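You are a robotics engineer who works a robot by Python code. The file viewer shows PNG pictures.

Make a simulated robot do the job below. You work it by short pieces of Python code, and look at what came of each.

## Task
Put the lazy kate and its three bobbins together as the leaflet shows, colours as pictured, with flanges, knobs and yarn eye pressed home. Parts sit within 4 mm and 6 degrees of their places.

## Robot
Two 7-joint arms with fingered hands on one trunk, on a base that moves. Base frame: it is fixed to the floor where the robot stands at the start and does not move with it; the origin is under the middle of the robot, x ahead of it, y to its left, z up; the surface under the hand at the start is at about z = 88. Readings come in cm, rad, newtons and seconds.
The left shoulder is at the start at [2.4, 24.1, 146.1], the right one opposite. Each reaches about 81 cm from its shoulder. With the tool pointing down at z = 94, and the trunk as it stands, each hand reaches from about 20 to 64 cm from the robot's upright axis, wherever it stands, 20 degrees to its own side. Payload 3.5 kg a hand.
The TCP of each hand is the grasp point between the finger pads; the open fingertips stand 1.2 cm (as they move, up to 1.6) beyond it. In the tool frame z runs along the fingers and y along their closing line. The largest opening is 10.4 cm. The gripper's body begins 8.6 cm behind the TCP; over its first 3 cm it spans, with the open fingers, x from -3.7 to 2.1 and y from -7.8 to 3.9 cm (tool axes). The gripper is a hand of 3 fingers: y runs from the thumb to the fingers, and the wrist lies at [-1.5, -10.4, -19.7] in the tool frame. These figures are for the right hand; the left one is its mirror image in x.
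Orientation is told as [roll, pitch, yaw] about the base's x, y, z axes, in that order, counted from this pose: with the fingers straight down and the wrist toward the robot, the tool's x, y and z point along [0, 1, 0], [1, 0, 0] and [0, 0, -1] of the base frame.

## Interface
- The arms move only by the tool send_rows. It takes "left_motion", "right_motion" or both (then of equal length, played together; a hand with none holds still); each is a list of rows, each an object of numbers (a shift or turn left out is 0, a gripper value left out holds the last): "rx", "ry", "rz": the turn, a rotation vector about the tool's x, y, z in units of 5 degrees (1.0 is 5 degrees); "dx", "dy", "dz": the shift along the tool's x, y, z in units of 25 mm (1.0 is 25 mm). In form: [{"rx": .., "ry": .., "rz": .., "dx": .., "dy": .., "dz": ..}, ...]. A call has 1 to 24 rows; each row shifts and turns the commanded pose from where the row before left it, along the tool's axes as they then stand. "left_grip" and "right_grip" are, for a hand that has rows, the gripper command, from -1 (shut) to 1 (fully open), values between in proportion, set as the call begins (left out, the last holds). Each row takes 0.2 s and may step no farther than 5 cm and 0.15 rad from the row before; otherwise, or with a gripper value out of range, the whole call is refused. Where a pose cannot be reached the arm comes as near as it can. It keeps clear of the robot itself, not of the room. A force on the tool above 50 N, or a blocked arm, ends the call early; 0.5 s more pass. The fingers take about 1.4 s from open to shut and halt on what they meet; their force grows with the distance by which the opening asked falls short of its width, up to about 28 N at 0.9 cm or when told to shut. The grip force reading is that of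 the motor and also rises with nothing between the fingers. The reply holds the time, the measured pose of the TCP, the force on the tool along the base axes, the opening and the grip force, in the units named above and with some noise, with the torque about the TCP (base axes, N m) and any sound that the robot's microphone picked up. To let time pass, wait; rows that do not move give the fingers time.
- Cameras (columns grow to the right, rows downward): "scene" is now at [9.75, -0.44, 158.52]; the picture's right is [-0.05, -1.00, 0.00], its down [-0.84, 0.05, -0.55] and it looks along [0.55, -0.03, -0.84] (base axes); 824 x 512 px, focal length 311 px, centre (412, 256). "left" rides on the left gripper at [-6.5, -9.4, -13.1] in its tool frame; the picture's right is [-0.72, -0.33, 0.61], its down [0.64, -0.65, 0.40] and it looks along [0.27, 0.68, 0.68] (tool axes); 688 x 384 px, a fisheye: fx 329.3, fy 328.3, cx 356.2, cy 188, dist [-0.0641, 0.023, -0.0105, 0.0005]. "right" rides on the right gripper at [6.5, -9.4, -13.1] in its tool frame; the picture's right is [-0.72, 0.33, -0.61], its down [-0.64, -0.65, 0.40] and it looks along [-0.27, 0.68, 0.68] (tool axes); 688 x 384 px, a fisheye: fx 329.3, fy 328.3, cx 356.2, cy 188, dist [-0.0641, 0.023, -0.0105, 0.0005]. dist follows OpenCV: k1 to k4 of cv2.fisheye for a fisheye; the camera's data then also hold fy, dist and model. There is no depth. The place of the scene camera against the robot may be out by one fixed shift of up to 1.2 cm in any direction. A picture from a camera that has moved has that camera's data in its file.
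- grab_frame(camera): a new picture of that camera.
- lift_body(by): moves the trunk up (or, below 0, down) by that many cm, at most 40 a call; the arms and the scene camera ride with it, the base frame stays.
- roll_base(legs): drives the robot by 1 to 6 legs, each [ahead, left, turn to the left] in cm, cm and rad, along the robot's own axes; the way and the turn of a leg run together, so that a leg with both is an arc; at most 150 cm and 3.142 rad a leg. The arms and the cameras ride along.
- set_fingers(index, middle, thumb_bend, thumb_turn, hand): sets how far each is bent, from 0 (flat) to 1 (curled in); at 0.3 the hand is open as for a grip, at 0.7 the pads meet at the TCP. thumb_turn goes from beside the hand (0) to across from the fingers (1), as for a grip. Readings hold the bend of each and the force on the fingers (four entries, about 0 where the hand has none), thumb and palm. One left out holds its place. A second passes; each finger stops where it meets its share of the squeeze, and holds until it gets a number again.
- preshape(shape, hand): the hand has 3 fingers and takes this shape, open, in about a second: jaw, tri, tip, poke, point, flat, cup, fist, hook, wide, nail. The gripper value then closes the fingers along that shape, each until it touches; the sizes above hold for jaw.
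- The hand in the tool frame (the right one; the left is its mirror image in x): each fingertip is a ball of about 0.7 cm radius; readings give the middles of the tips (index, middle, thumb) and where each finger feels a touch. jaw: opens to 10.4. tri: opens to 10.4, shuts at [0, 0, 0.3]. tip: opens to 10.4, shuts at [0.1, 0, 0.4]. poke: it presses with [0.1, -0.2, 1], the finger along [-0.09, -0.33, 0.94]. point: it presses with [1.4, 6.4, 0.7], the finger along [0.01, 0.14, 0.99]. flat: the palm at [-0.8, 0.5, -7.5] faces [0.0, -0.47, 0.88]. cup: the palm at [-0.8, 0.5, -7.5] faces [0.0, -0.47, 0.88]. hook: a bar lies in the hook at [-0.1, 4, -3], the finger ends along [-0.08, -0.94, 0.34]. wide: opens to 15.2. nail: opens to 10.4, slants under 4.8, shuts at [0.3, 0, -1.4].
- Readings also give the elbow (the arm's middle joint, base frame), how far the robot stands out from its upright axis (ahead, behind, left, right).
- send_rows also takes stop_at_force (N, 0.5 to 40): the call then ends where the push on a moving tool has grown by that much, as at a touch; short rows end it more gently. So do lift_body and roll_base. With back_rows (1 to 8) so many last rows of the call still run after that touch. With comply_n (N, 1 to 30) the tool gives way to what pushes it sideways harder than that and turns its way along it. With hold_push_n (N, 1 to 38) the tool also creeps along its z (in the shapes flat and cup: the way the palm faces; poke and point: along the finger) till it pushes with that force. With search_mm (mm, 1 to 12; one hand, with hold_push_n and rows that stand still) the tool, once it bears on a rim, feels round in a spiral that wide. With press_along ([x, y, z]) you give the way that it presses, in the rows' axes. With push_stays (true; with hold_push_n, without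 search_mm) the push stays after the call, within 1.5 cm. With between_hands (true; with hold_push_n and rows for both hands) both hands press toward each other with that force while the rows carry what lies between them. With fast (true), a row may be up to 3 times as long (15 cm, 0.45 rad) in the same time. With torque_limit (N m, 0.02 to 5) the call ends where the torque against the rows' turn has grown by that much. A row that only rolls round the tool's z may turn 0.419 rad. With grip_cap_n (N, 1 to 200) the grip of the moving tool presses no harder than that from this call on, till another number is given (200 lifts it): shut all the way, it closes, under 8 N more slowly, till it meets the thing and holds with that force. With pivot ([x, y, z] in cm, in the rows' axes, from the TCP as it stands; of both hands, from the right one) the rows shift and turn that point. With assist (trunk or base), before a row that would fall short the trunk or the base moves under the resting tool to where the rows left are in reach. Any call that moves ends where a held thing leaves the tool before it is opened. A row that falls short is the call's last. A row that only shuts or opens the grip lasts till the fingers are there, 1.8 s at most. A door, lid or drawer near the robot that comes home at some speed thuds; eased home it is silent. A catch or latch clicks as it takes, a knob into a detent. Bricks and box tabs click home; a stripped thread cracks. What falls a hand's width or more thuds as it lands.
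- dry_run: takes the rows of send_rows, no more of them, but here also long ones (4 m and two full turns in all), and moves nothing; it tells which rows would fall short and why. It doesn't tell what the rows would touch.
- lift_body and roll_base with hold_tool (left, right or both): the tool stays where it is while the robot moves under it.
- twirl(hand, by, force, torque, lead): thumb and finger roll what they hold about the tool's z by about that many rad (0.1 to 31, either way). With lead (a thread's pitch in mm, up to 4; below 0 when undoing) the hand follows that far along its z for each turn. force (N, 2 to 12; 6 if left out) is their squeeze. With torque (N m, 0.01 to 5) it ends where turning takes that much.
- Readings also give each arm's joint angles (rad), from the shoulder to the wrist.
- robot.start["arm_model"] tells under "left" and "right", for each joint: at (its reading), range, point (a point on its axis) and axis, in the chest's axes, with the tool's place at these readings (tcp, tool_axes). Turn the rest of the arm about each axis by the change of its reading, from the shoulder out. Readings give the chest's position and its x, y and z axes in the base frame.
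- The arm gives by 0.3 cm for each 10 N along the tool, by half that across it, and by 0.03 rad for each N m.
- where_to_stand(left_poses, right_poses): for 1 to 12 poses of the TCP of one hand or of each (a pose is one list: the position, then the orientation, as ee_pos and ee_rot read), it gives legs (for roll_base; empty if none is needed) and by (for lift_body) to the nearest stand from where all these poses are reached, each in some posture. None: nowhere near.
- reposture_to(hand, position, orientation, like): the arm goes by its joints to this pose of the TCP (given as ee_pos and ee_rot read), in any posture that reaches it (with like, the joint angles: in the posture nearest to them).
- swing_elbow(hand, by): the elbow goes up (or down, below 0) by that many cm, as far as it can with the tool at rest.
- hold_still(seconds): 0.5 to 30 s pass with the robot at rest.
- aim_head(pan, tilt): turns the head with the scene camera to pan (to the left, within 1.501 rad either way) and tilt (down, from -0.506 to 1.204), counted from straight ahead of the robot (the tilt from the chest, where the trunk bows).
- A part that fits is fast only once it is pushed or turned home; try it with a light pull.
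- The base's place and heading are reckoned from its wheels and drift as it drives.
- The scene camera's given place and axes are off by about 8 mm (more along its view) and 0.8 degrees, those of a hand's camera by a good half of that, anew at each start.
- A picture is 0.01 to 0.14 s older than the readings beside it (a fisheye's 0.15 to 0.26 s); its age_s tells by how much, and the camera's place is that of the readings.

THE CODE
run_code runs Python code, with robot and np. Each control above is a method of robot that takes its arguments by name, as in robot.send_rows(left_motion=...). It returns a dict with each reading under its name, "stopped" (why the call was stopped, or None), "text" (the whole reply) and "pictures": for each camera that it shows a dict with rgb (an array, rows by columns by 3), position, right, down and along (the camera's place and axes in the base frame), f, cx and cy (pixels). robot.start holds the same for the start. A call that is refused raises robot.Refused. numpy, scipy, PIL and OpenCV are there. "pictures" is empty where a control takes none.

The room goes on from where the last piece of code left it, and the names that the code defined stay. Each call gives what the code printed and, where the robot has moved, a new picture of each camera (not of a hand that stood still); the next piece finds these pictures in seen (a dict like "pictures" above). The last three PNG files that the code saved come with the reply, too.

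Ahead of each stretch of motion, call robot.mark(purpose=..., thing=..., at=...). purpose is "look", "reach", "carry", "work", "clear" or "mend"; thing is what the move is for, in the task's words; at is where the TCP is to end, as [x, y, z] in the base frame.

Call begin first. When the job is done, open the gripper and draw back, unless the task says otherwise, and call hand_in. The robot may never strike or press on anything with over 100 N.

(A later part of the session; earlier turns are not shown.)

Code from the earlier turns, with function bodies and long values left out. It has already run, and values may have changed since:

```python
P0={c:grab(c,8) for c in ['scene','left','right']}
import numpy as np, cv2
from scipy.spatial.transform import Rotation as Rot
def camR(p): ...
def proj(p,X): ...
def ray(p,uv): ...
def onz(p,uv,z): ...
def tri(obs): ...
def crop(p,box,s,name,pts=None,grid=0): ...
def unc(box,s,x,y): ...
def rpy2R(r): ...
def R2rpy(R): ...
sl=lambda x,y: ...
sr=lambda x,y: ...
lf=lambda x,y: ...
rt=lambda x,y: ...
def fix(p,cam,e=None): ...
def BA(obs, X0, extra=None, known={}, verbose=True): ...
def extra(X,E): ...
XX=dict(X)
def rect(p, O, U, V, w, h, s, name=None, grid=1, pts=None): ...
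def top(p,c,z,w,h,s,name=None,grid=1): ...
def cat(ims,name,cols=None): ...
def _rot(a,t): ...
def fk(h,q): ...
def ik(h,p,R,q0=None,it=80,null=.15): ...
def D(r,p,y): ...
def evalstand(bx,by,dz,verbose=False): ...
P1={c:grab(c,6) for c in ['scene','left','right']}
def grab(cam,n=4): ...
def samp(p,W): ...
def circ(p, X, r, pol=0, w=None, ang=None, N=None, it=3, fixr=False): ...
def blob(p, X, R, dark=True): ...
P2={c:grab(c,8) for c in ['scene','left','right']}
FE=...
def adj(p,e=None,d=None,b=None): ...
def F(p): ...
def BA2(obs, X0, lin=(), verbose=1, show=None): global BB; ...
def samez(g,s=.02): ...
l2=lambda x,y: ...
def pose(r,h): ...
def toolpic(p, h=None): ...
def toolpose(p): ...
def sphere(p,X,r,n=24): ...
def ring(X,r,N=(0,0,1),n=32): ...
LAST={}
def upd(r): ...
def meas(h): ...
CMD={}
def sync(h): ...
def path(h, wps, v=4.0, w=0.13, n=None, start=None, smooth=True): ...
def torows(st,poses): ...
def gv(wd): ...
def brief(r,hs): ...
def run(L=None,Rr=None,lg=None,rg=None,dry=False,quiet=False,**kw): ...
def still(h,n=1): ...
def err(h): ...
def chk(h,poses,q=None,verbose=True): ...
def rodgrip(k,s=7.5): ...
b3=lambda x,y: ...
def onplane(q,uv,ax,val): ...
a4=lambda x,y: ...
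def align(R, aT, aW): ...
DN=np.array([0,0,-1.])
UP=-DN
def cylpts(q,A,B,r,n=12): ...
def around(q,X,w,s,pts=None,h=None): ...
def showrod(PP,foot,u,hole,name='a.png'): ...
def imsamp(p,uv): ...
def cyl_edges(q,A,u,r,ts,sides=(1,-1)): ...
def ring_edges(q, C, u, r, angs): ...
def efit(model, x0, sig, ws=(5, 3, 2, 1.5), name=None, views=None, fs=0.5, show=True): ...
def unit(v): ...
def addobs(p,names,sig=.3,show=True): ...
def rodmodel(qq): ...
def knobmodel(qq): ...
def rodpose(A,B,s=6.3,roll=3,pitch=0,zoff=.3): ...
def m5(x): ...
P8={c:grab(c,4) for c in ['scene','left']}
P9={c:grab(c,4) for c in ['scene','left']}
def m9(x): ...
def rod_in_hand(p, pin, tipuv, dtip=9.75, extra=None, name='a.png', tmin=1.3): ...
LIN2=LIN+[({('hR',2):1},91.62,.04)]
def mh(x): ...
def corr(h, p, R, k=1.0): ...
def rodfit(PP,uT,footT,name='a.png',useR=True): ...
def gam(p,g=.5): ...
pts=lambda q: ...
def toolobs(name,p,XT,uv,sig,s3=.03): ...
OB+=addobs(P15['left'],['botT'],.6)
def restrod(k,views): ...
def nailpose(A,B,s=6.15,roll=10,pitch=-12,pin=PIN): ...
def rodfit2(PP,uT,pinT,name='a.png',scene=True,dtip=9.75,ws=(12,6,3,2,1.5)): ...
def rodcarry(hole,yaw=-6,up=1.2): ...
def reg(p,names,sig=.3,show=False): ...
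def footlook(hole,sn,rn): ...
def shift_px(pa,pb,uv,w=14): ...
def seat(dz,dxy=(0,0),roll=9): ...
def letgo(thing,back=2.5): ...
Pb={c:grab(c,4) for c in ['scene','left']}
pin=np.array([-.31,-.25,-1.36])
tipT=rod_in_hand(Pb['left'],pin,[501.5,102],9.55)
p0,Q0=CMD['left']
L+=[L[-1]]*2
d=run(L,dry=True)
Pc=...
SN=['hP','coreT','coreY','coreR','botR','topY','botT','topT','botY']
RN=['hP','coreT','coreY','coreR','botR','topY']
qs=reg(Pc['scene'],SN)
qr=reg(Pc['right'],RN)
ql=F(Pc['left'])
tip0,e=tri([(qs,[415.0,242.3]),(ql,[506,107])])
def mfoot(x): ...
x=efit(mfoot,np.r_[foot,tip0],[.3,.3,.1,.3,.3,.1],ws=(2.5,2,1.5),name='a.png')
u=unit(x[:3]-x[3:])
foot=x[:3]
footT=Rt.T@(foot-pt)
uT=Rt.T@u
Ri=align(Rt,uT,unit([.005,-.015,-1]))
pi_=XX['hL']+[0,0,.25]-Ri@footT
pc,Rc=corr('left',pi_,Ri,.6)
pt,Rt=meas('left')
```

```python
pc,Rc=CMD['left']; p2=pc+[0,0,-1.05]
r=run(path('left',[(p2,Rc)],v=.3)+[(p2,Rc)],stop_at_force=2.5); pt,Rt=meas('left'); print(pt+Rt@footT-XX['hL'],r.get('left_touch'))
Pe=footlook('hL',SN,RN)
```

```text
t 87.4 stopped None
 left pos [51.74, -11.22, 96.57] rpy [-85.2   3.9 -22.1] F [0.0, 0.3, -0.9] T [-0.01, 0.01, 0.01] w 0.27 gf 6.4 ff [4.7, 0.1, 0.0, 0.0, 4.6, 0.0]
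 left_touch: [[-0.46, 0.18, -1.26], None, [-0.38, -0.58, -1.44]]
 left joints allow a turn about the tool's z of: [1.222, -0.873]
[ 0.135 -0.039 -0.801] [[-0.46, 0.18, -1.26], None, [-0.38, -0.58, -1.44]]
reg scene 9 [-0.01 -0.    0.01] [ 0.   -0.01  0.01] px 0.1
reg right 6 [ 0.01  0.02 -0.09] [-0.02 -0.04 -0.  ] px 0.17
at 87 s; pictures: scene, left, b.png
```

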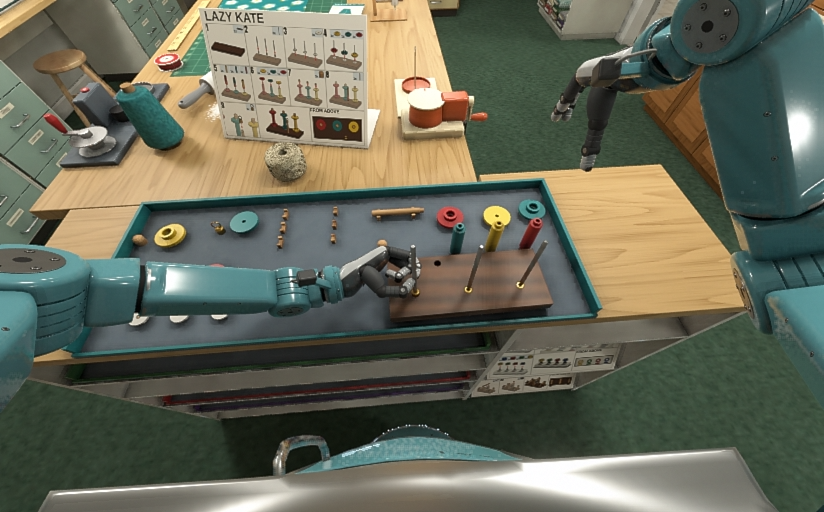

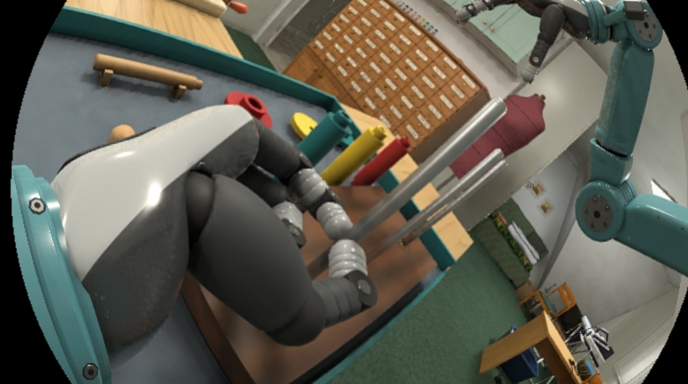

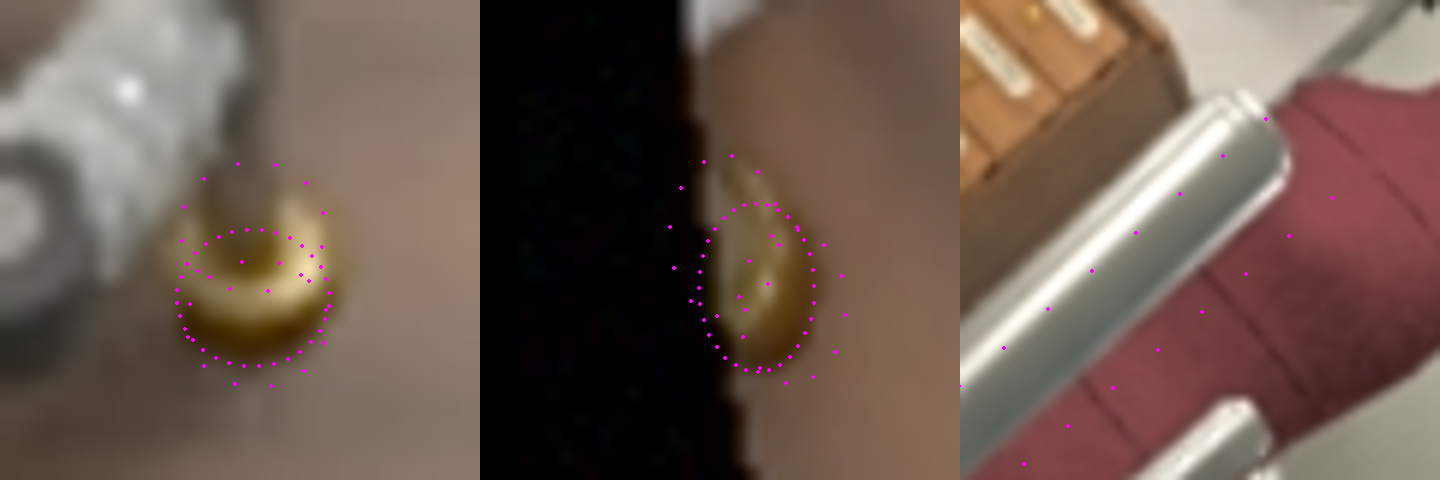

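```python
r=seat(1.1,(-.05,0),8)
if not r['stopped']: r=letgo('third rod'); print(r['left_joint angles'])
Pf={c:grab(c,8) for c in ['scene','left','right']}
qs=reg(Pf['scene'],SN)
for n in ['w1','w2','w3','botY','topR','topT','botR','botT','topY','coreT','coreY','coreR','hL','hM','hR','hP']: print(n,XX[n])
ims=[around(qs,XX['hM']+[0,0,7],80,3,np.vstack([cylpts(qs,XX[n],XX[n]+[0,0,13.9],.35,15) for n in ['hL','hM','hR']]))]
for p,n,w in [(P8['left'],'topR',45),(P2['left'],'w3',26),(P1['left'],'w1',26),(P2['scene'],'w1',16),(P9['left'],'topR',45)]:
    q=F(p); ims.append(around(q,XX[n],w,240/w,np.vstack([proj(q,ring(XX[n]-[0,0,d],1.73 if n[0]=='w' else 3)) for d in (0,)])))
cat(ims,'a.png',3)
```

```text
t 89.5 stopped stopped in row 6 (left hand): the force on the tool changed by as much as was asked; the commanded pose now lies on the row's line, as far along as the tool got
 left pos [51.73, -11.13, 95.37] rpy [-76.7   4.2 -21.4] F [0.3, -0.8, 0.7] T [-0.03, 0.01, 0.0] w 0.27 gf 6.0 ff [5.6, 0.0, 0.1, 0.0, 5.0, 0.0]
 left_touch: [[-0.32, 0.1, -1.11], None, [-0.4, -0.64, -1.37]]
 left joints allow a turn about the tool's z of: [1.222, -0.873]
 stopped in row 6 (left hand): the force on the tool changed by as much as was asked; the commanded pose now lies on the row's line, as far along as the tool got
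reg scene 9 [-0.01 -0.    0.  ] [ 0.   -0.01  0.01] px 0.12
w1 [48.943 41.359 89.975]
w2 [49.443 33.87  89.975]
w3 [49.943 26.376 89.984]
botY [67.987 43.417 91.192]
topR [57.074 30.424 90.354]
topT [71.408 28.072 90.349]
botR [ 72.022 -18.281  91.185]
botT [ 73.921 -37.249  91.185]
topY [ 71.966 -28.868  90.349]
coreT [ 62.88  -18.717  98.157]
coreY [ 63.369 -26.162  98.151]
coreR [ 63.851 -33.601  98.158]
hL [ 52.039 -10.151  91.624]
hM [ 52.839 -20.078  91.626]
hR [ 53.638 -30.002  91.626]
hP [ 58.721 -14.596  91.626]
at 90 s; pictures: scene, left, a.png
```

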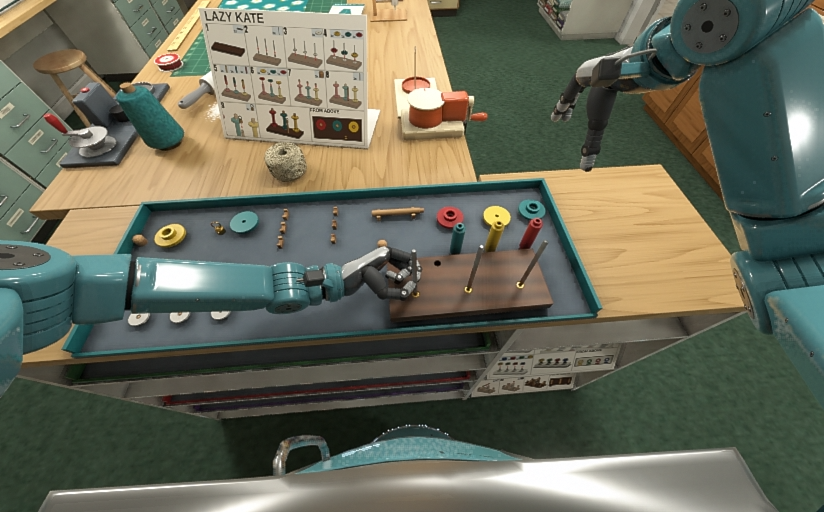

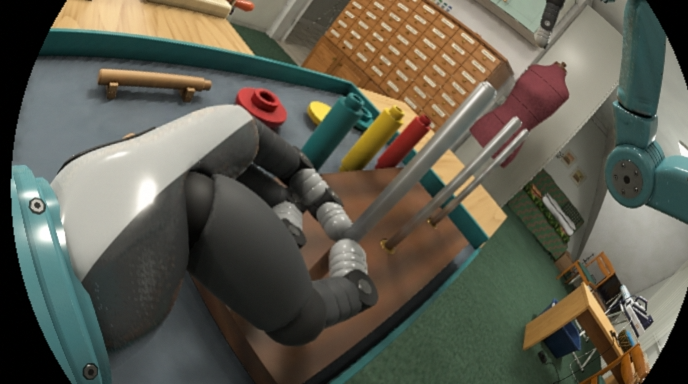

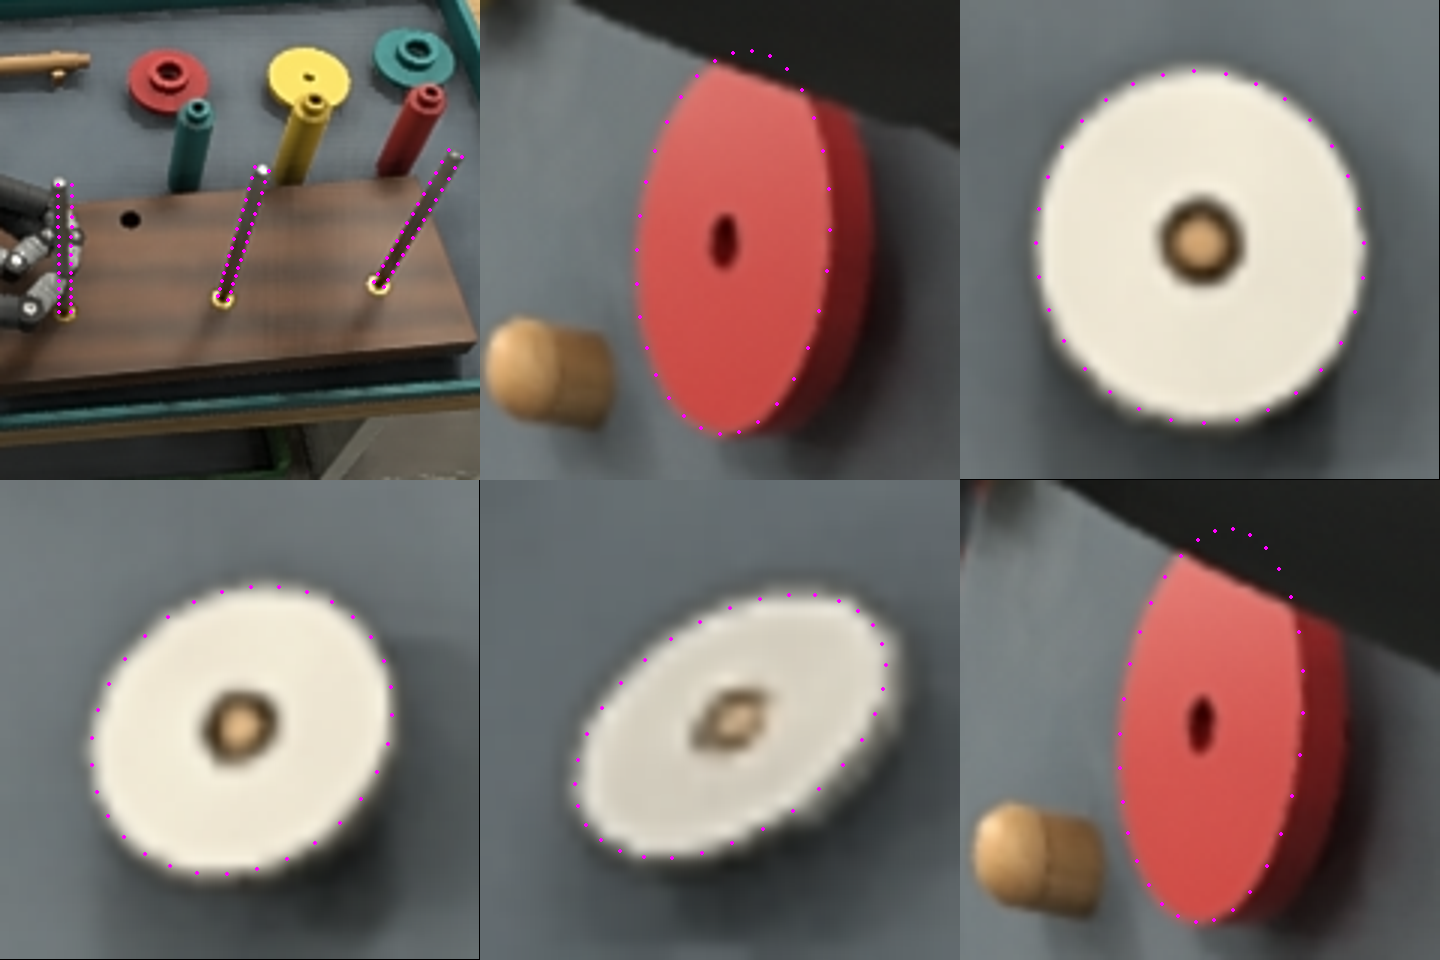

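```python
r=letgo('third rod'); print(r['left_joint angles'])
ims=[]
for p in (P2['left'],P0['left'],P2['scene']):
    for z in (89.2,90.2): ims.append(top(F(p),[45,33],z,14,8,40))
cat(ims,'a.png',2)
for p in (P2['left'],P0['left'],P2['scene']): print(F(p)['position'])
```

```text
[[-0.33, 1.71, -1.36], [0.9, -0.37, -4.79], [-0.17, -1.74, -1.43]] None
[1.26, 0.625, -2.075, 1.595, 0.86, 0.469, 1.719]
[ 42.108  35.64  116.383]
[ 30.674  44.035 133.443]
[ 25.644  -9.625 143.587]
at 92 s; pictures: scene, left, a.png
```

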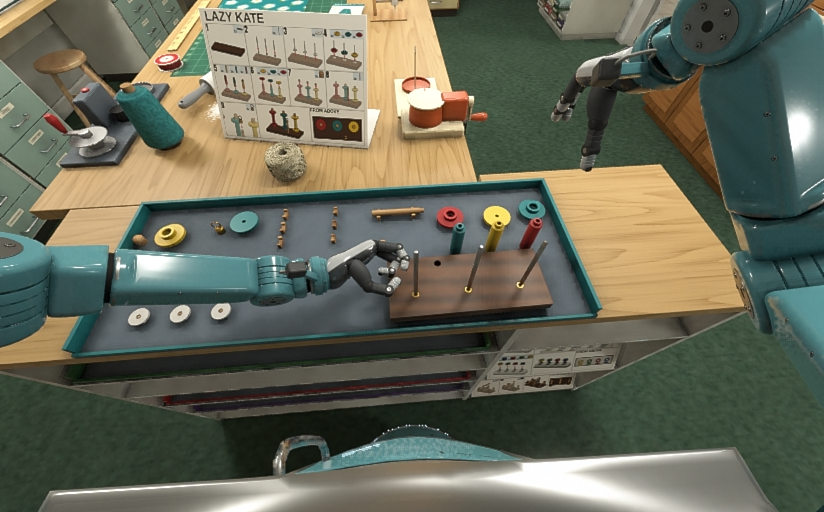

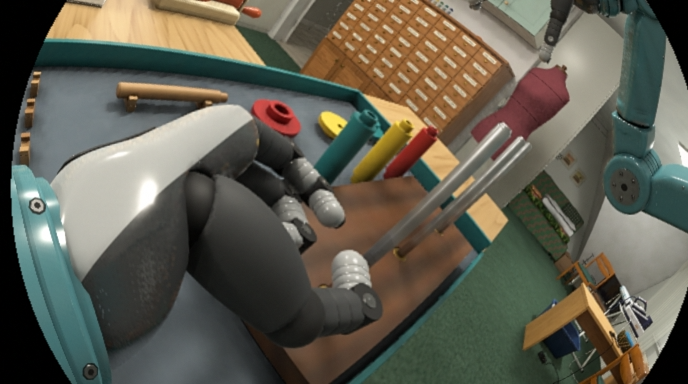

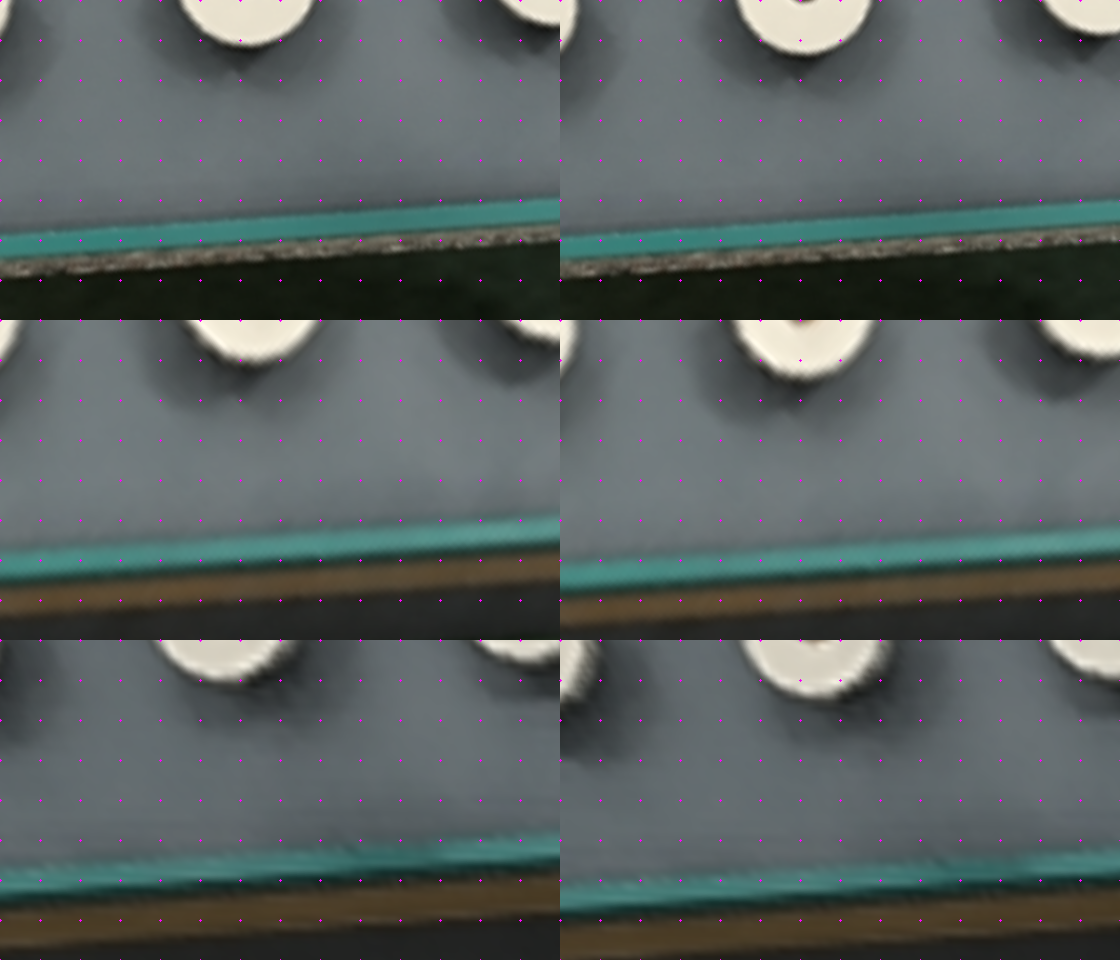

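```python
PINW=np.array([-.28,0,-1.4])
Rg=D(-28,0,-15); W=XX['w3']-[0,0,.2]; tcp=W-Rg@PINW
p0,Q0=CMD['left']
L=path('left',[([50.5,2,98.5],D(-60,2,-20)),([50,18,97],D(-35,0,-16)),(tcp+[0,0,2.6],Rg)],v=4.2,w=.13); L+=[L[-1]]
d=run(L,dry=True)
robot.mark(purpose='reach',thing='first washer',at=list(tcp))
if 'every row' in d['text']: r=run(L,lg=gv(4.6)); print(err('left'),r['left_fingertips'],r['left_joint angles'],r['left_elbow'])
Pa={c:grab(c,4) for c in ['scene','left']}
q=F(Pa['left']); crop(Pa['left'],(260,130,520,384),4.5,'a.png',np.vstack([proj(q,ring(XX['w3'],1.73))]+[sphere(toolpic(Pa['left']),t,.7) for t in np.array(r['left_fingertips'])]))
```

```text
dry 11 every row is in reach
left fingertips at the last pose, as now bent (base frame): [[51.5, 26.0, 92.3], [50.1, 29.0, 94.7], [48.2, 27.0, 92.4]]
t 94.4 stopped None
 left pos [49.68, 26.06, 90.94] rpy [-28.3  -0.2 -15.1] F [-0.3, 0.2, -0.3] T [0.0, 0.0, 0.02] w 4.44 gf 0.1 ff [0.0, 0.0, 0.1, 0.0, 0.0, 0.0]
 left joints allow a turn about the tool's z of: [5.76, 0.0]
(array([-0.086, -0.02 , -0.134]), array([-0.38, -0.03, -0.06])) [[-0.1, 2.97, -1.31], [0.78, -0.29, -4.75], [-0.16, -3.13, -1.42]] [1.602, 1.4, -2.297, 1.763, -0.443, 0.309, 2.26] [22.5, 44.38, 126.84]
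at 94 s; pictures: scene, left, a.png
```

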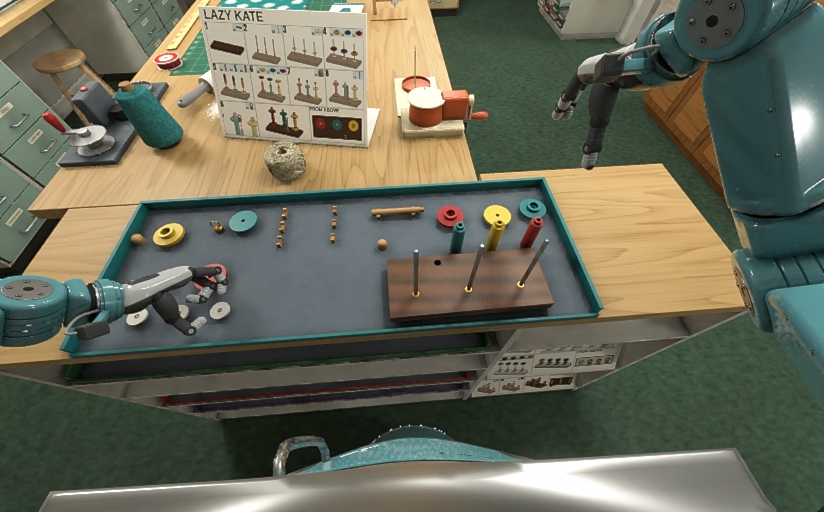

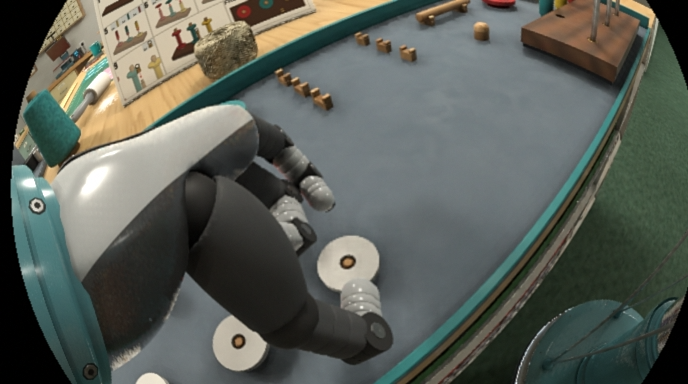

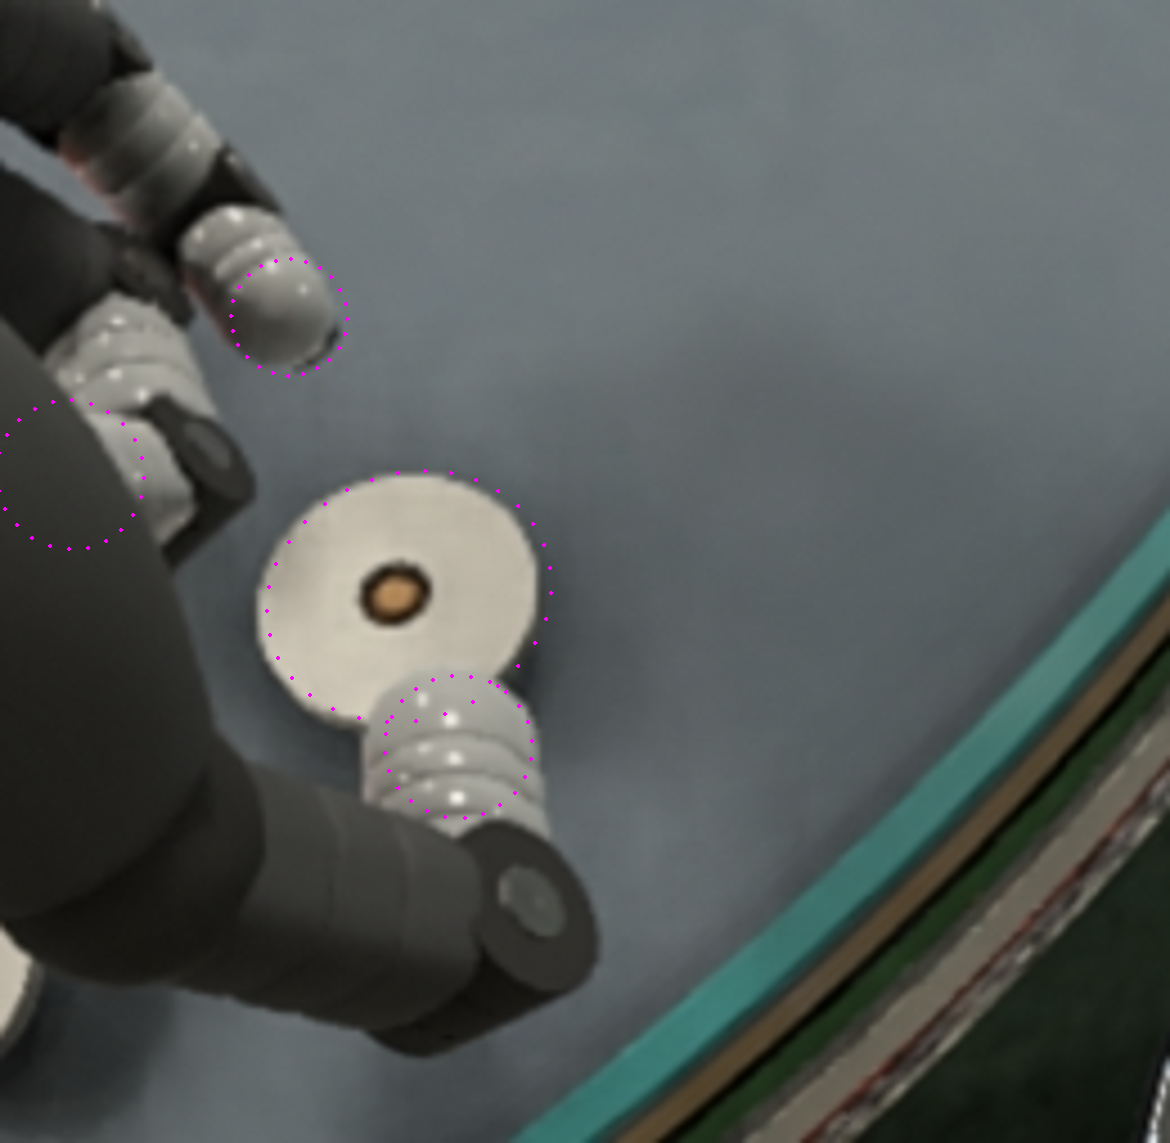

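```python
q=F(Pa['left'])
for n in ['w3','w2']:
    o=circ(q,XX[n],1.73,-1,w=.4); print(n,o[0]-XX[n],o[1:]); o2=circ(q,o[0],.42,1,w=.12); print(o2[0]-XX[n],o2[1:])
cat([around(gam(q,.7),XX['w2'],40,8,np.vstack([proj(q,ring(o[0]-[0,0,d],1.73,n=40)) for d in (0,.4)]))],'a.png')
def nullpath(h,q,steps=60,sgn=-1):
    p,R,_,_=fk(h,q); c=np.array(LAST['chest position']); C=np.array(LAST['chest axes']).T; prev=None
    for k in range(steps):
        tp,tR,pts,axs=fk(h,q); J=np.vstack([np.cross(axs,tp-pts).T/30,axs.T]); n=np.linalg.svd(J)[2][-1]
        if prev is None:
            if sgn*((fk(h,q+.01*n)[2][3]-pts[3])[2])<0: n=-n
        elif n@prev<0: n=-n
        prev=n; q=ik(h,p,R,q+.08*n,it=3,null=0)[0]
        if k%4==0: print(np.round(q,2),np.round(C@fk(h,q)[2][3]+c))
nullpath('left',np.array(LAST['left_joint angles']))
```

```text
w3 [0.058 0.134 0.   ] (np.float64(1.7088050461937916), 0.012159275083107657, 48)
[0.063 0.13  0.   ] (np.float64(0.43516504286894286), 0.006181150337362218, 48)
w2 [0.065 0.127 0.   ] (np.float64(1.6976504517151991), 0.01080602990851176, 48)
[0.069 0.12  0.   ] (np.float64(0.4364406518735838), 0.005987956458222143, 48)
[ 1.56  1.41 -2.25  1.76 -0.48  0.31  2.29] [ 22.  44. 127.]
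[ 1.38  1.42 -2.04  1.76 -0.6   0.33  2.39] [ 22.  44. 126.]
[ 1.18  1.43 -1.82  1.76 -0.69  0.35  2.46] [ 21.  44. 125.]
[ 0.98  1.44 -1.59  1.76 -0.77  0.37  2.52] [ 21.  44. 125.]
[ 0.77  1.44 -1.36  1.76 -0.85  0.39  2.58] [ 20.  44. 124.]
[ 0.57  1.43 -1.13  1.76 -0.92  0.42  2.63] [ 20.  44. 123.]
[ 0.37  1.41 -0.91  1.76 -1.    0.45  2.68] [ 19.  44. 123.]
[ 0.18  1.37 -0.68  1.76 -1.08  0.49  2.74] [ 19.  44. 122.]
[ 0.02  1.31 -0.45  1.76 -1.19  0.56  2.8 ] [ 18.  44. 120.]
[-0.1   1.22 -0.24  1.76 -1.33  0.67  2.86] [ 16.  43. 117.]
[-0.16  1.07 -0.06  1.76 -1.47  0.82  2.9 ] [ 15.  41. 114.]
[-0.15  0.91  0.08  1.76 -1.61  1.    2.91] [ 14.  38. 110.]
[-0.12  0.73  0.21  1.76 -1.75  1.19  2.88] [ 14.  35. 107.]
[-0.05  0.56  0.34  1.76 -1.88  1.37  2.84] [ 16.  31. 104.]
[ 0.02  0.4   0.46  1.76 -2.01  1.55  2.77] [ 17.  28. 101.]
at 94 s; pictures: a.png
```

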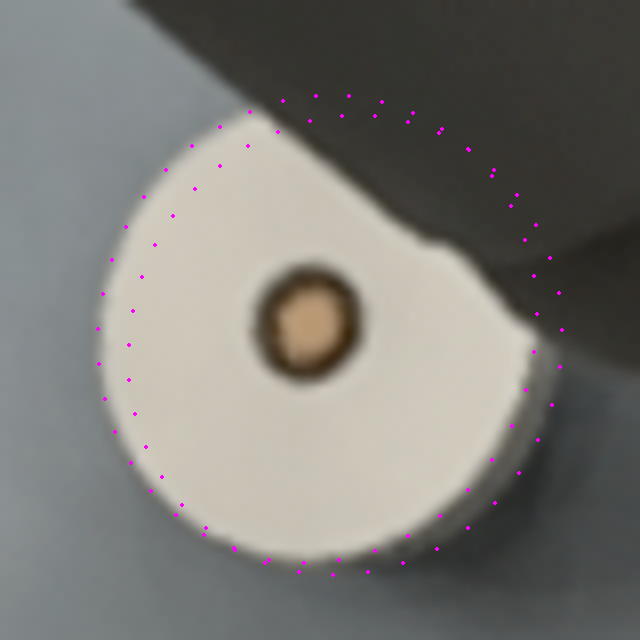

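```python
PINW=np.array([-.17,-.06,-1.37])
for n in ['hR','hM','hL']:
    Rp=D(-28,0,3); T=XX[n]+[0,0,15.5]-Rp@PINW
    L=path('left',[(tcp,Rg),(tcp+[0,0,6],Rg),([51,8,107],D(-28,0,-5)),(T+[0,3,1.5],Rp),(T,Rp),(T-[0,0,14.6],Rp)],v=4.8,w=.14)
    print(n); d=run(L,dry=True)
```

```text
hR
dry 22 left hand would fall short: row 4, 5, 6, 7, 8, 9, 10, 11, 12, 13, 14, 15, 16, 17, 18 (row 4: joint 7 at its end (1 is at the shoulder); short by 0.8 cm and 0.0 rad; another posture of the arm reaches the last pose; with assist the robot looks for a place from which the rows are in reach)
left fingertips at the last pose, as now bent (base frame): [[56.7, -29.7, 92.6], [53.1, -27.6, 95.1], [50.6, -30.1, 92.6]]
hM
dry 20 left hand would fall short: row 5, 6, 7, 8, 9, 10, 11, 12, 13, 14, 15 (row 5: joint 3, 7 at its end (1 is at the shoulder); short by 4.2 cm and 0.035 rad; another posture of the arm reaches the last pose; with assist the robot looks for a place from which the rows are in reach)
left fingertips at the last pose, as now bent (base frame): [[55.9, -19.8, 92.6], [52.3, -17.6, 95.1], [49.8, -20.1, 92.6]]
hL
dry 17 left hand would fall short: row 4, 5, 6, 7, 8, 9, 10, 11, 12, 13 (row 4: joint 7 at its end (1 is at the shoulder); short by 0.8 cm and 0.0 rad; another posture of the arm reaches the last pose; with assist the robot looks for a place from which the rows are in reach)
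left fingertips at the last pose, as now bent (base frame): [[55.0, -9.8, 92.6], [51.5, -7.7, 95.1], [48.9, -10.2, 92.6]]
at 94 s; pictures: scene
```

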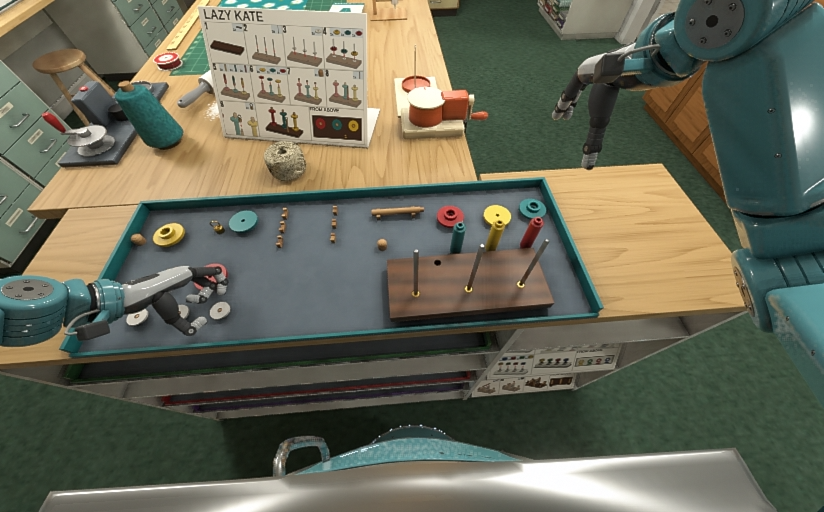

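```python
c=np.array(LAST['chest position']); C=np.array(LAST['chest axes']).T
def ikw(h,p,R,q0,null=.15): 
    c=np.array(LAST['chest position']); C=np.array(LAST['chest axes']).T
    return ik(h,C.T@(np.array(p)-c),Rot.from_matrix(C.T@R).as_matrix(),np.array(q0),null=null)
p0,Q0=CMD['left']
qa=ikw('left',p0+[0,0,6],Q0,LAST['left_joint angles'],0)[0]; qb,e,mg,pts_=ikw('left',p0+[0,0,6],Q0,[.2,.8,-.3,1.9,.8,-1.0,.3]); print(qa,qb,e,mg,C@pts_[3]+c)
for t in np.linspace(0,1,11):
    tp,tR,pts_,_=fk('left',qa+(qb-qa)*t); print(np.round(C@tp+c,1),np.round(np.degrees(R2rpy(C@tR))),np.round(C@pts_[3]+c),np.round(C@pts_[5]+c))
```

```text
[ 2.044  1.524 -2.518  1.893 -0.93   0.443  2.775] [-0.188  1.054  0.155  1.893  1.593 -1.004 -0.081] 4.210032731476881e-14 0.6205495542705859 [ 14.582  41.036 114.14 ]
[49.8 26.  97. ] [-28.   0. -15.] [ 19.  45. 128.] [ 42.  39. 114.]
[ 54.9  24.  100.5] [-26. -12. -16.] [ 21.  45. 128.] [ 44.  38. 115.]
[ 59.4  22.6 103.4] [-24. -22. -14.] [ 22.  44. 127.] [ 46.  36. 115.]
[ 63.   21.9 105.3] [-22. -29. -11.] [ 23.  44. 126.] [ 47.  34. 116.]
[ 65.5  22.2 105.9] [-20. -31.  -6.] [ 24.  44. 125.] [ 48.  32. 116.]
[ 66.6  23.  104.9] [-19. -29.  -2.] [ 24.  43. 123.] [ 49.  31. 116.]
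[ 65.9  23.9 102.7] [-18. -24.   1.] [ 24.  43. 120.] [ 49.  31. 115.]
[ 63.5  24.7 100.1] [-17. -16.   1.] [ 23.  42. 118.] [ 48.  32. 115.]
[59.7 25.2 97.8] [-19.  -8.  -1.] [ 21.  42. 116.] [ 47.  33. 114.]
[55.  25.5 96.6] [-23.  -2.  -7.] [ 18.  41. 115.] [ 45.  36. 114.]
[49.8 26.  97. ] [-28.   0. -15.] [ 15.  41. 114.] [ 42.  39. 114.]
at 94 s; pictures: none, as the robot has not moved
```

```python
robot.mark(purpose='reach',thing='first washer',at=list(tcp))
r=run(path('left',[(p0+[0,0,5.5],Q0)],v=2.8),quiet=True)
qb=ikw('left',p0+[0,0,5.5],Q0,[.1,.7,-.3,1.9,1.0,-1.1,.2],null=0)[0]; print(qb)
r=upd(robot.reposture_to(hand='left',position=[float(v) for v in p0+[0,0,5.5]],orientation=[float(v) for v in R2rpy(Q0)],like=[float(v) for v in qb])); brief(r,['left']); print(r['left_joint angles'],r['left_elbow'],err('left'))
for n in ['hR','hM','hL']:
    Rp=D(-28,0,3); T=XX[n]+[0,0,15.5]-Rp@PINW
    L=path('left',[(tcp,Rg),(tcp+[0,0,6],Rg),([51,8,107],D(-28,0,-5)),(T+[0,3,1.5],Rp),(T,Rp),(T-[0,0,14.6],Rp)],v=4.8,w=.14)
    print(n); d=run(L,dry=True)
```

```text
[-0.174  1.014  0.144  1.875  1.565 -1.019 -0.099]
t 99.1 stopped None
 left pos [49.85, 26.04, 96.68] rpy [-27.9  -0.1 -15.3] F [-0.3, 0.6, -0.3] T [-0.02, 0.03, -0.02] w 4.44 gf 0.1 ff [0.0, 0.1, 0.0, 0.1, 0.0, 0.1]
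[-0.183, 1.019, 0.148, 1.88, 1.571, -1.016, -0.101] [14.57, 40.34, 113.52] (array([0.045, 0.   , 0.091]), array([ 0.09, -0.02, -0.18]))
hR
dry 24 every row is in reach
left fingertips at the last pose, as now bent (base frame): [[56.7, -29.8, 92.5], [53.2, -27.6, 95.0], [50.6, -30.1, 92.5]]
hM
dry 21 every row is in reach
left fingertips at the last pose, as now bent (base frame): [[55.9, -19.8, 92.5], [52.4, -17.7, 95.0], [49.8, -20.2, 92.5]]
hL
dry 19 every row is in reach
left fingertips at the last pose, as now bent (base frame): [[55.1, -9.9, 92.5], [51.6, -7.7, 95.0], [49.0, -10.2, 92.5]]
at 99 s; pictures: scene, left
```

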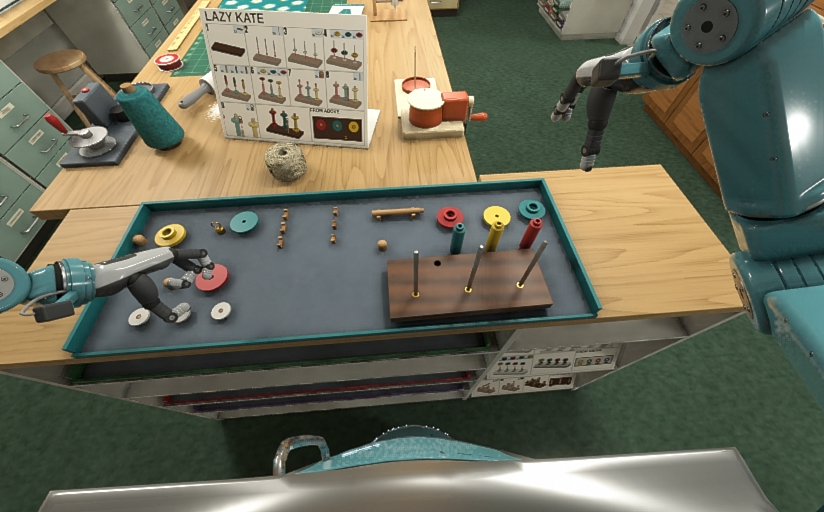

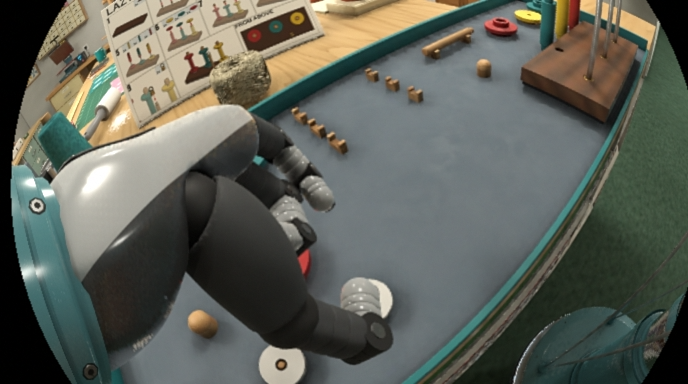

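```python
FE.update({k:(1.71,-1) for k in ['w1','w2','w3']})
OB+=addobs(Pa['left'],['w3','w2'],.3,False); pp=grab('left'); OB+=addobs(pp,['w2'],.3,False)
BA2(OB,XX,LIN2,1,show=['w1','w2','w3','hL','hR'])
PINW=np.array([-.18,-.08,-1.38]); W=XX['w3']-[0,0,.19]; tcp=W-Rg@PINW
L=path('left',[(tcp+[0,0,1.5],Rg),(tcp,Rg)],v=2.2); r=run(L+[L[-1]]*2); print(err('left'),r.get('left_touch'))
pa=grab('left'); q=F(pa); o=circ(q,XX['w3'],.43,1,w=.2); pt,Rt=toolpose(pa); print('washer in tool',Rt.T@(o[0]-[0,0,.19]-pt),o[1:])
if not r.get('left_touch'):
    r=run(still('left',3),lg=-1,grip_cap_n=5); print(err('left'),r['left_fingertips'],r.get('left_touch'))
pb=grab('left'); cat([crop(p,(270,160,430,330),4.4,None,grid=10) for p in (pa,pb)],'a.png',2)
```

```text
scene [ 0.193 -1.239 -1.636] [ 0.442 -0.434  0.117] sd [0.11 0.13 0.08] [0.11 0.09 0.06]
left [ 0.267 -0.03   0.566] [-0.536  0.518 -0.469] sd [0.04 0.04 0.05] [0.08 0.08 0.06]
right [ 0.329 -0.123 -0.562] [ 0.152  0.044 -0.28 ] sd [0.1  0.09 0.08] [0.12 0.12 0.1 ]
base [0.097 0.177 0.003] pic noise [0.2 0.2 0.5 0.1 0.6 0.1 0.5 0.8 0.6 1.2 0.2 0.9 0.6 0.2 0.1 0.6 0.7 0.1 0.4 0.7 1.  0.4 0.4 0.7]
hL [ 52.08 -10.15  91.61] sd [0.05 0.04 0.04] px 0.1
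hR [ 53.66 -30.02  91.61] sd [0.06 0.06 0.03] px 0.1
w1 [49.01 41.42 89.96] sd [0.06 0.05 0.05] px 0.2
w2 [49.51 33.93 89.96] sd [0.06 0.05 0.05] px 0.2
w3 [50.01 26.44 89.96] sd [0.06 0.04 0.05] px 0.2
t 100.6 stopped None
 left pos [50.07, 25.89, 88.6] rpy [-28.    0.  -15.1] F [0.6, 0.1, -0.2] T [0.04, -0.03, 0.0] w 4.44 gf 0.0 ff [0.1, 0.0, 0.0, 0.0, 0.0, 0.0]
 left_mean force: [-0.1, 0.4, -0.05]
 right_mean force: [0.07, -0.45, 0.35]
 left joints allow a turn about the tool's z of: [2.443, -3.142]
(array([ 0.11 ,  0.053, -0.007]), array([ 0.04,  0.02, -0.25])) None
washer in tool [-0.182 -0.168 -1.386] (np.float64(0.4439693355680888), 0.006165565639698278, 48)
t 102.5 stopped None
 left pos [50.06, 25.9, 88.61] rpy [-28.    0.  -15.1] F [-0.3, -0.2, -0.4] T [0.0, 0.03, 0.03] w 2.61 gf 5.1 ff [6.4, 0.0, 0.1, 0.0, 6.4, 0.1]
 left_mean force: [0.03, -0.03, -0.11]
 left_touch: [[-0.22, 1.45, -1.42], None, [-0.16, -1.52, -1.5]]
 right_mean force: [0.05, -0.04, 0.3]
 left joints allow a turn about the tool's z of: [2.443, -3.142]
(array([ 0.107,  0.054, -0.001]), array([ 0.07,  0.04, -0.23])) [[-0.22, 2.0, -1.36], [0.78, -0.37, -5.51], [-0.17, -2.17, -1.47]] [[-0.22, 1.45, -1.42], None, [-0.16, -1.52, -1.5]]
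at 103 s; pictures: scene, left, a.png
```

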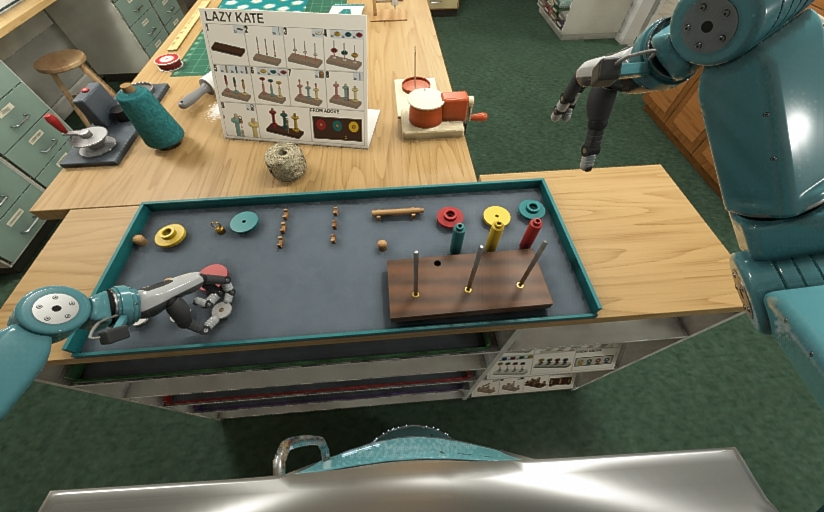

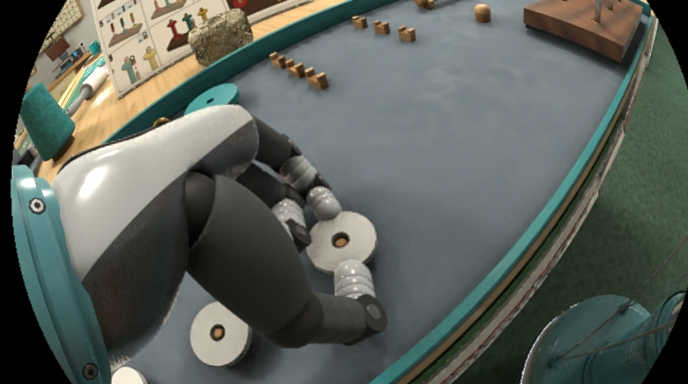

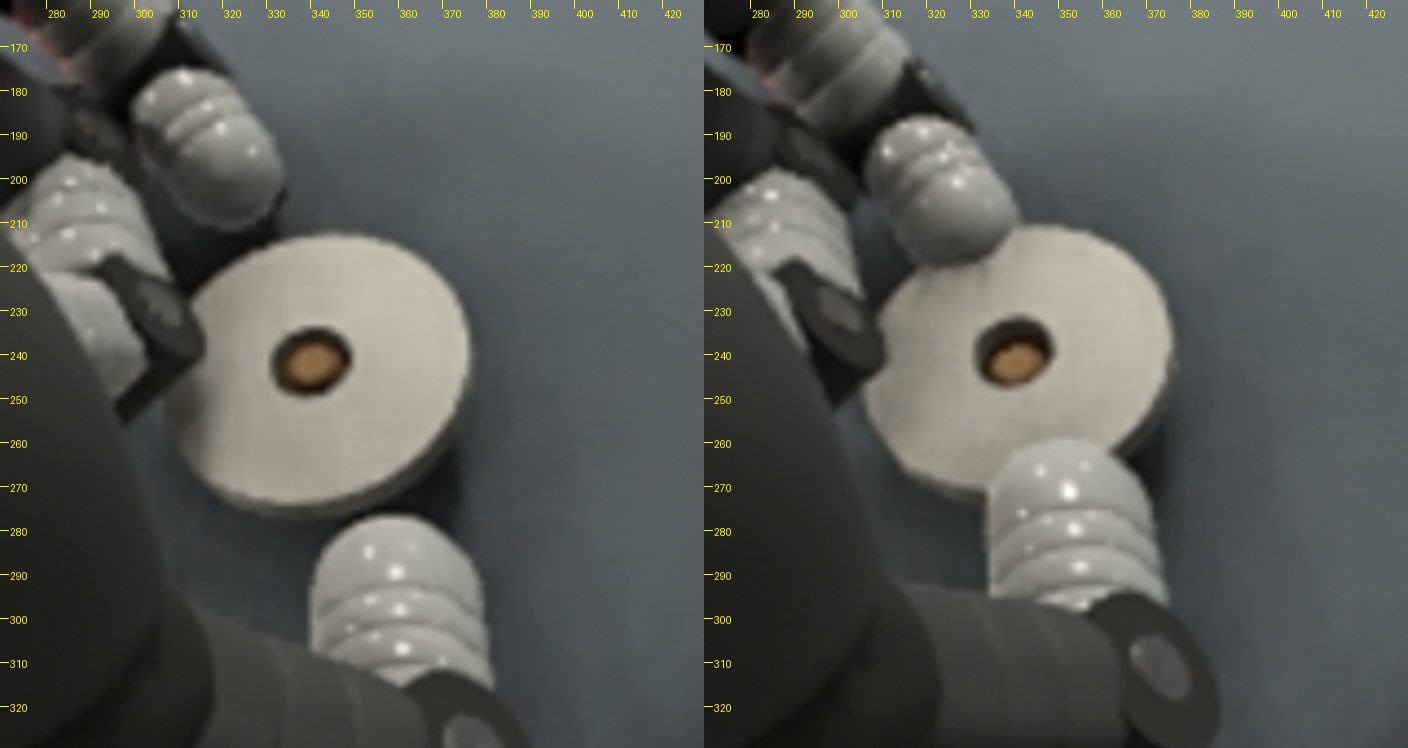

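```python
p0,Q0=CMD['left']
robot.mark(purpose='carry',thing='first washer',at=[53.7,-30.6,91.3])
r=run(path('left',[(p0+[0,0,2.2],Q0)],v=.9)); print(err('left'),r['left_fingertips'],r.get('left_touch'))
Pb={c:grab(c,4) for c in ['scene','left']}
def tilt(n0,a,b):
    U=unit(np.cross([0,1,0],n0)); V=np.cross(n0,U); return unit(n0+a*U+b*V)
def circ_edges(C,n,r,angs,ref=(0,1,0)):
    # angle 0 lies along ref
    V=unit(np.array(ref)-n*(n@np.array(ref))); U=np.cross(V,n); a=np.radians(np.array(angs,float))[:,None]
    return C+r*(np.cos(a)*V+np.sin(a)*U),-np.sin(a)*V+np.cos(a)*U
def discfit(p,C0,n0,R,rh,angs,name='a.png',sig=(.25,.25,.25,.15,.15),ws=(5,3,2,1.5),hang=np.arange(0,360,15)):
    qt=toolpic(p)
    def m(x):
        n=tilt(n0,x[3],x[4]); return [(qt,*circ_edges(x[:3],n,R,angs)),(qt,*circ_edges(x[:3],n,rh,hang))]
    x=efit(m,np.r_[C0,0,0],sig,ws=ws,name=name); return x[:3],tilt(n0,x[3],x[4])
nT=Q0.T@UP; WANG=np.r_[np.arange(35,150,6),np.arange(215,262,6),np.arange(310,326,6)]
cT,nT2=discfit(Pb['left'],np.array([-.18,-.05,-1.42])+.19*nT,nT,1.70,.435,WANG); print(cT,nT,nT2,Q0@nT2)
```

```text
t 103.7 stopped None
 left pos [49.97, 25.9, 90.71] rpy [-28.    0.1 -15.1] F [0.1, 0.7, -0.2] T [-0.02, -0.03, -0.01] w 2.62 gf 4.9 ff [6.7, 0.0, 0.0, 0.0, 6.5, 0.1]
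 left_touch: [[-0.18, 1.47, -1.46], None, [-0.15, -1.57, -1.51]]
 left joints allow a turn about the tool's z of: [2.618, -3.142]
(array([ 0.072,  0.061, -0.037]), array([ 0.07,  0.08, -0.12])) [[-0.22, 2.0, -1.36], [0.75, -0.32, -5.66], [-0.17, -2.17, -1.47]] [[-0.18, 1.47, -1.46], None, [-0.15, -1.57, -1.51]]
fit [-0.323 -0.065 -1.581  0.012  0.011] sd [0.032 0.047 0.06  0.012 0.019] med px 0.13 n 60
[-0.323 -0.065 -1.581] [-0.469  0.    -0.883] [-0.48   0.011 -0.877] [ 0.008 -0.014  1.   ]
at 104 s; pictures: scene, left, a.png
```

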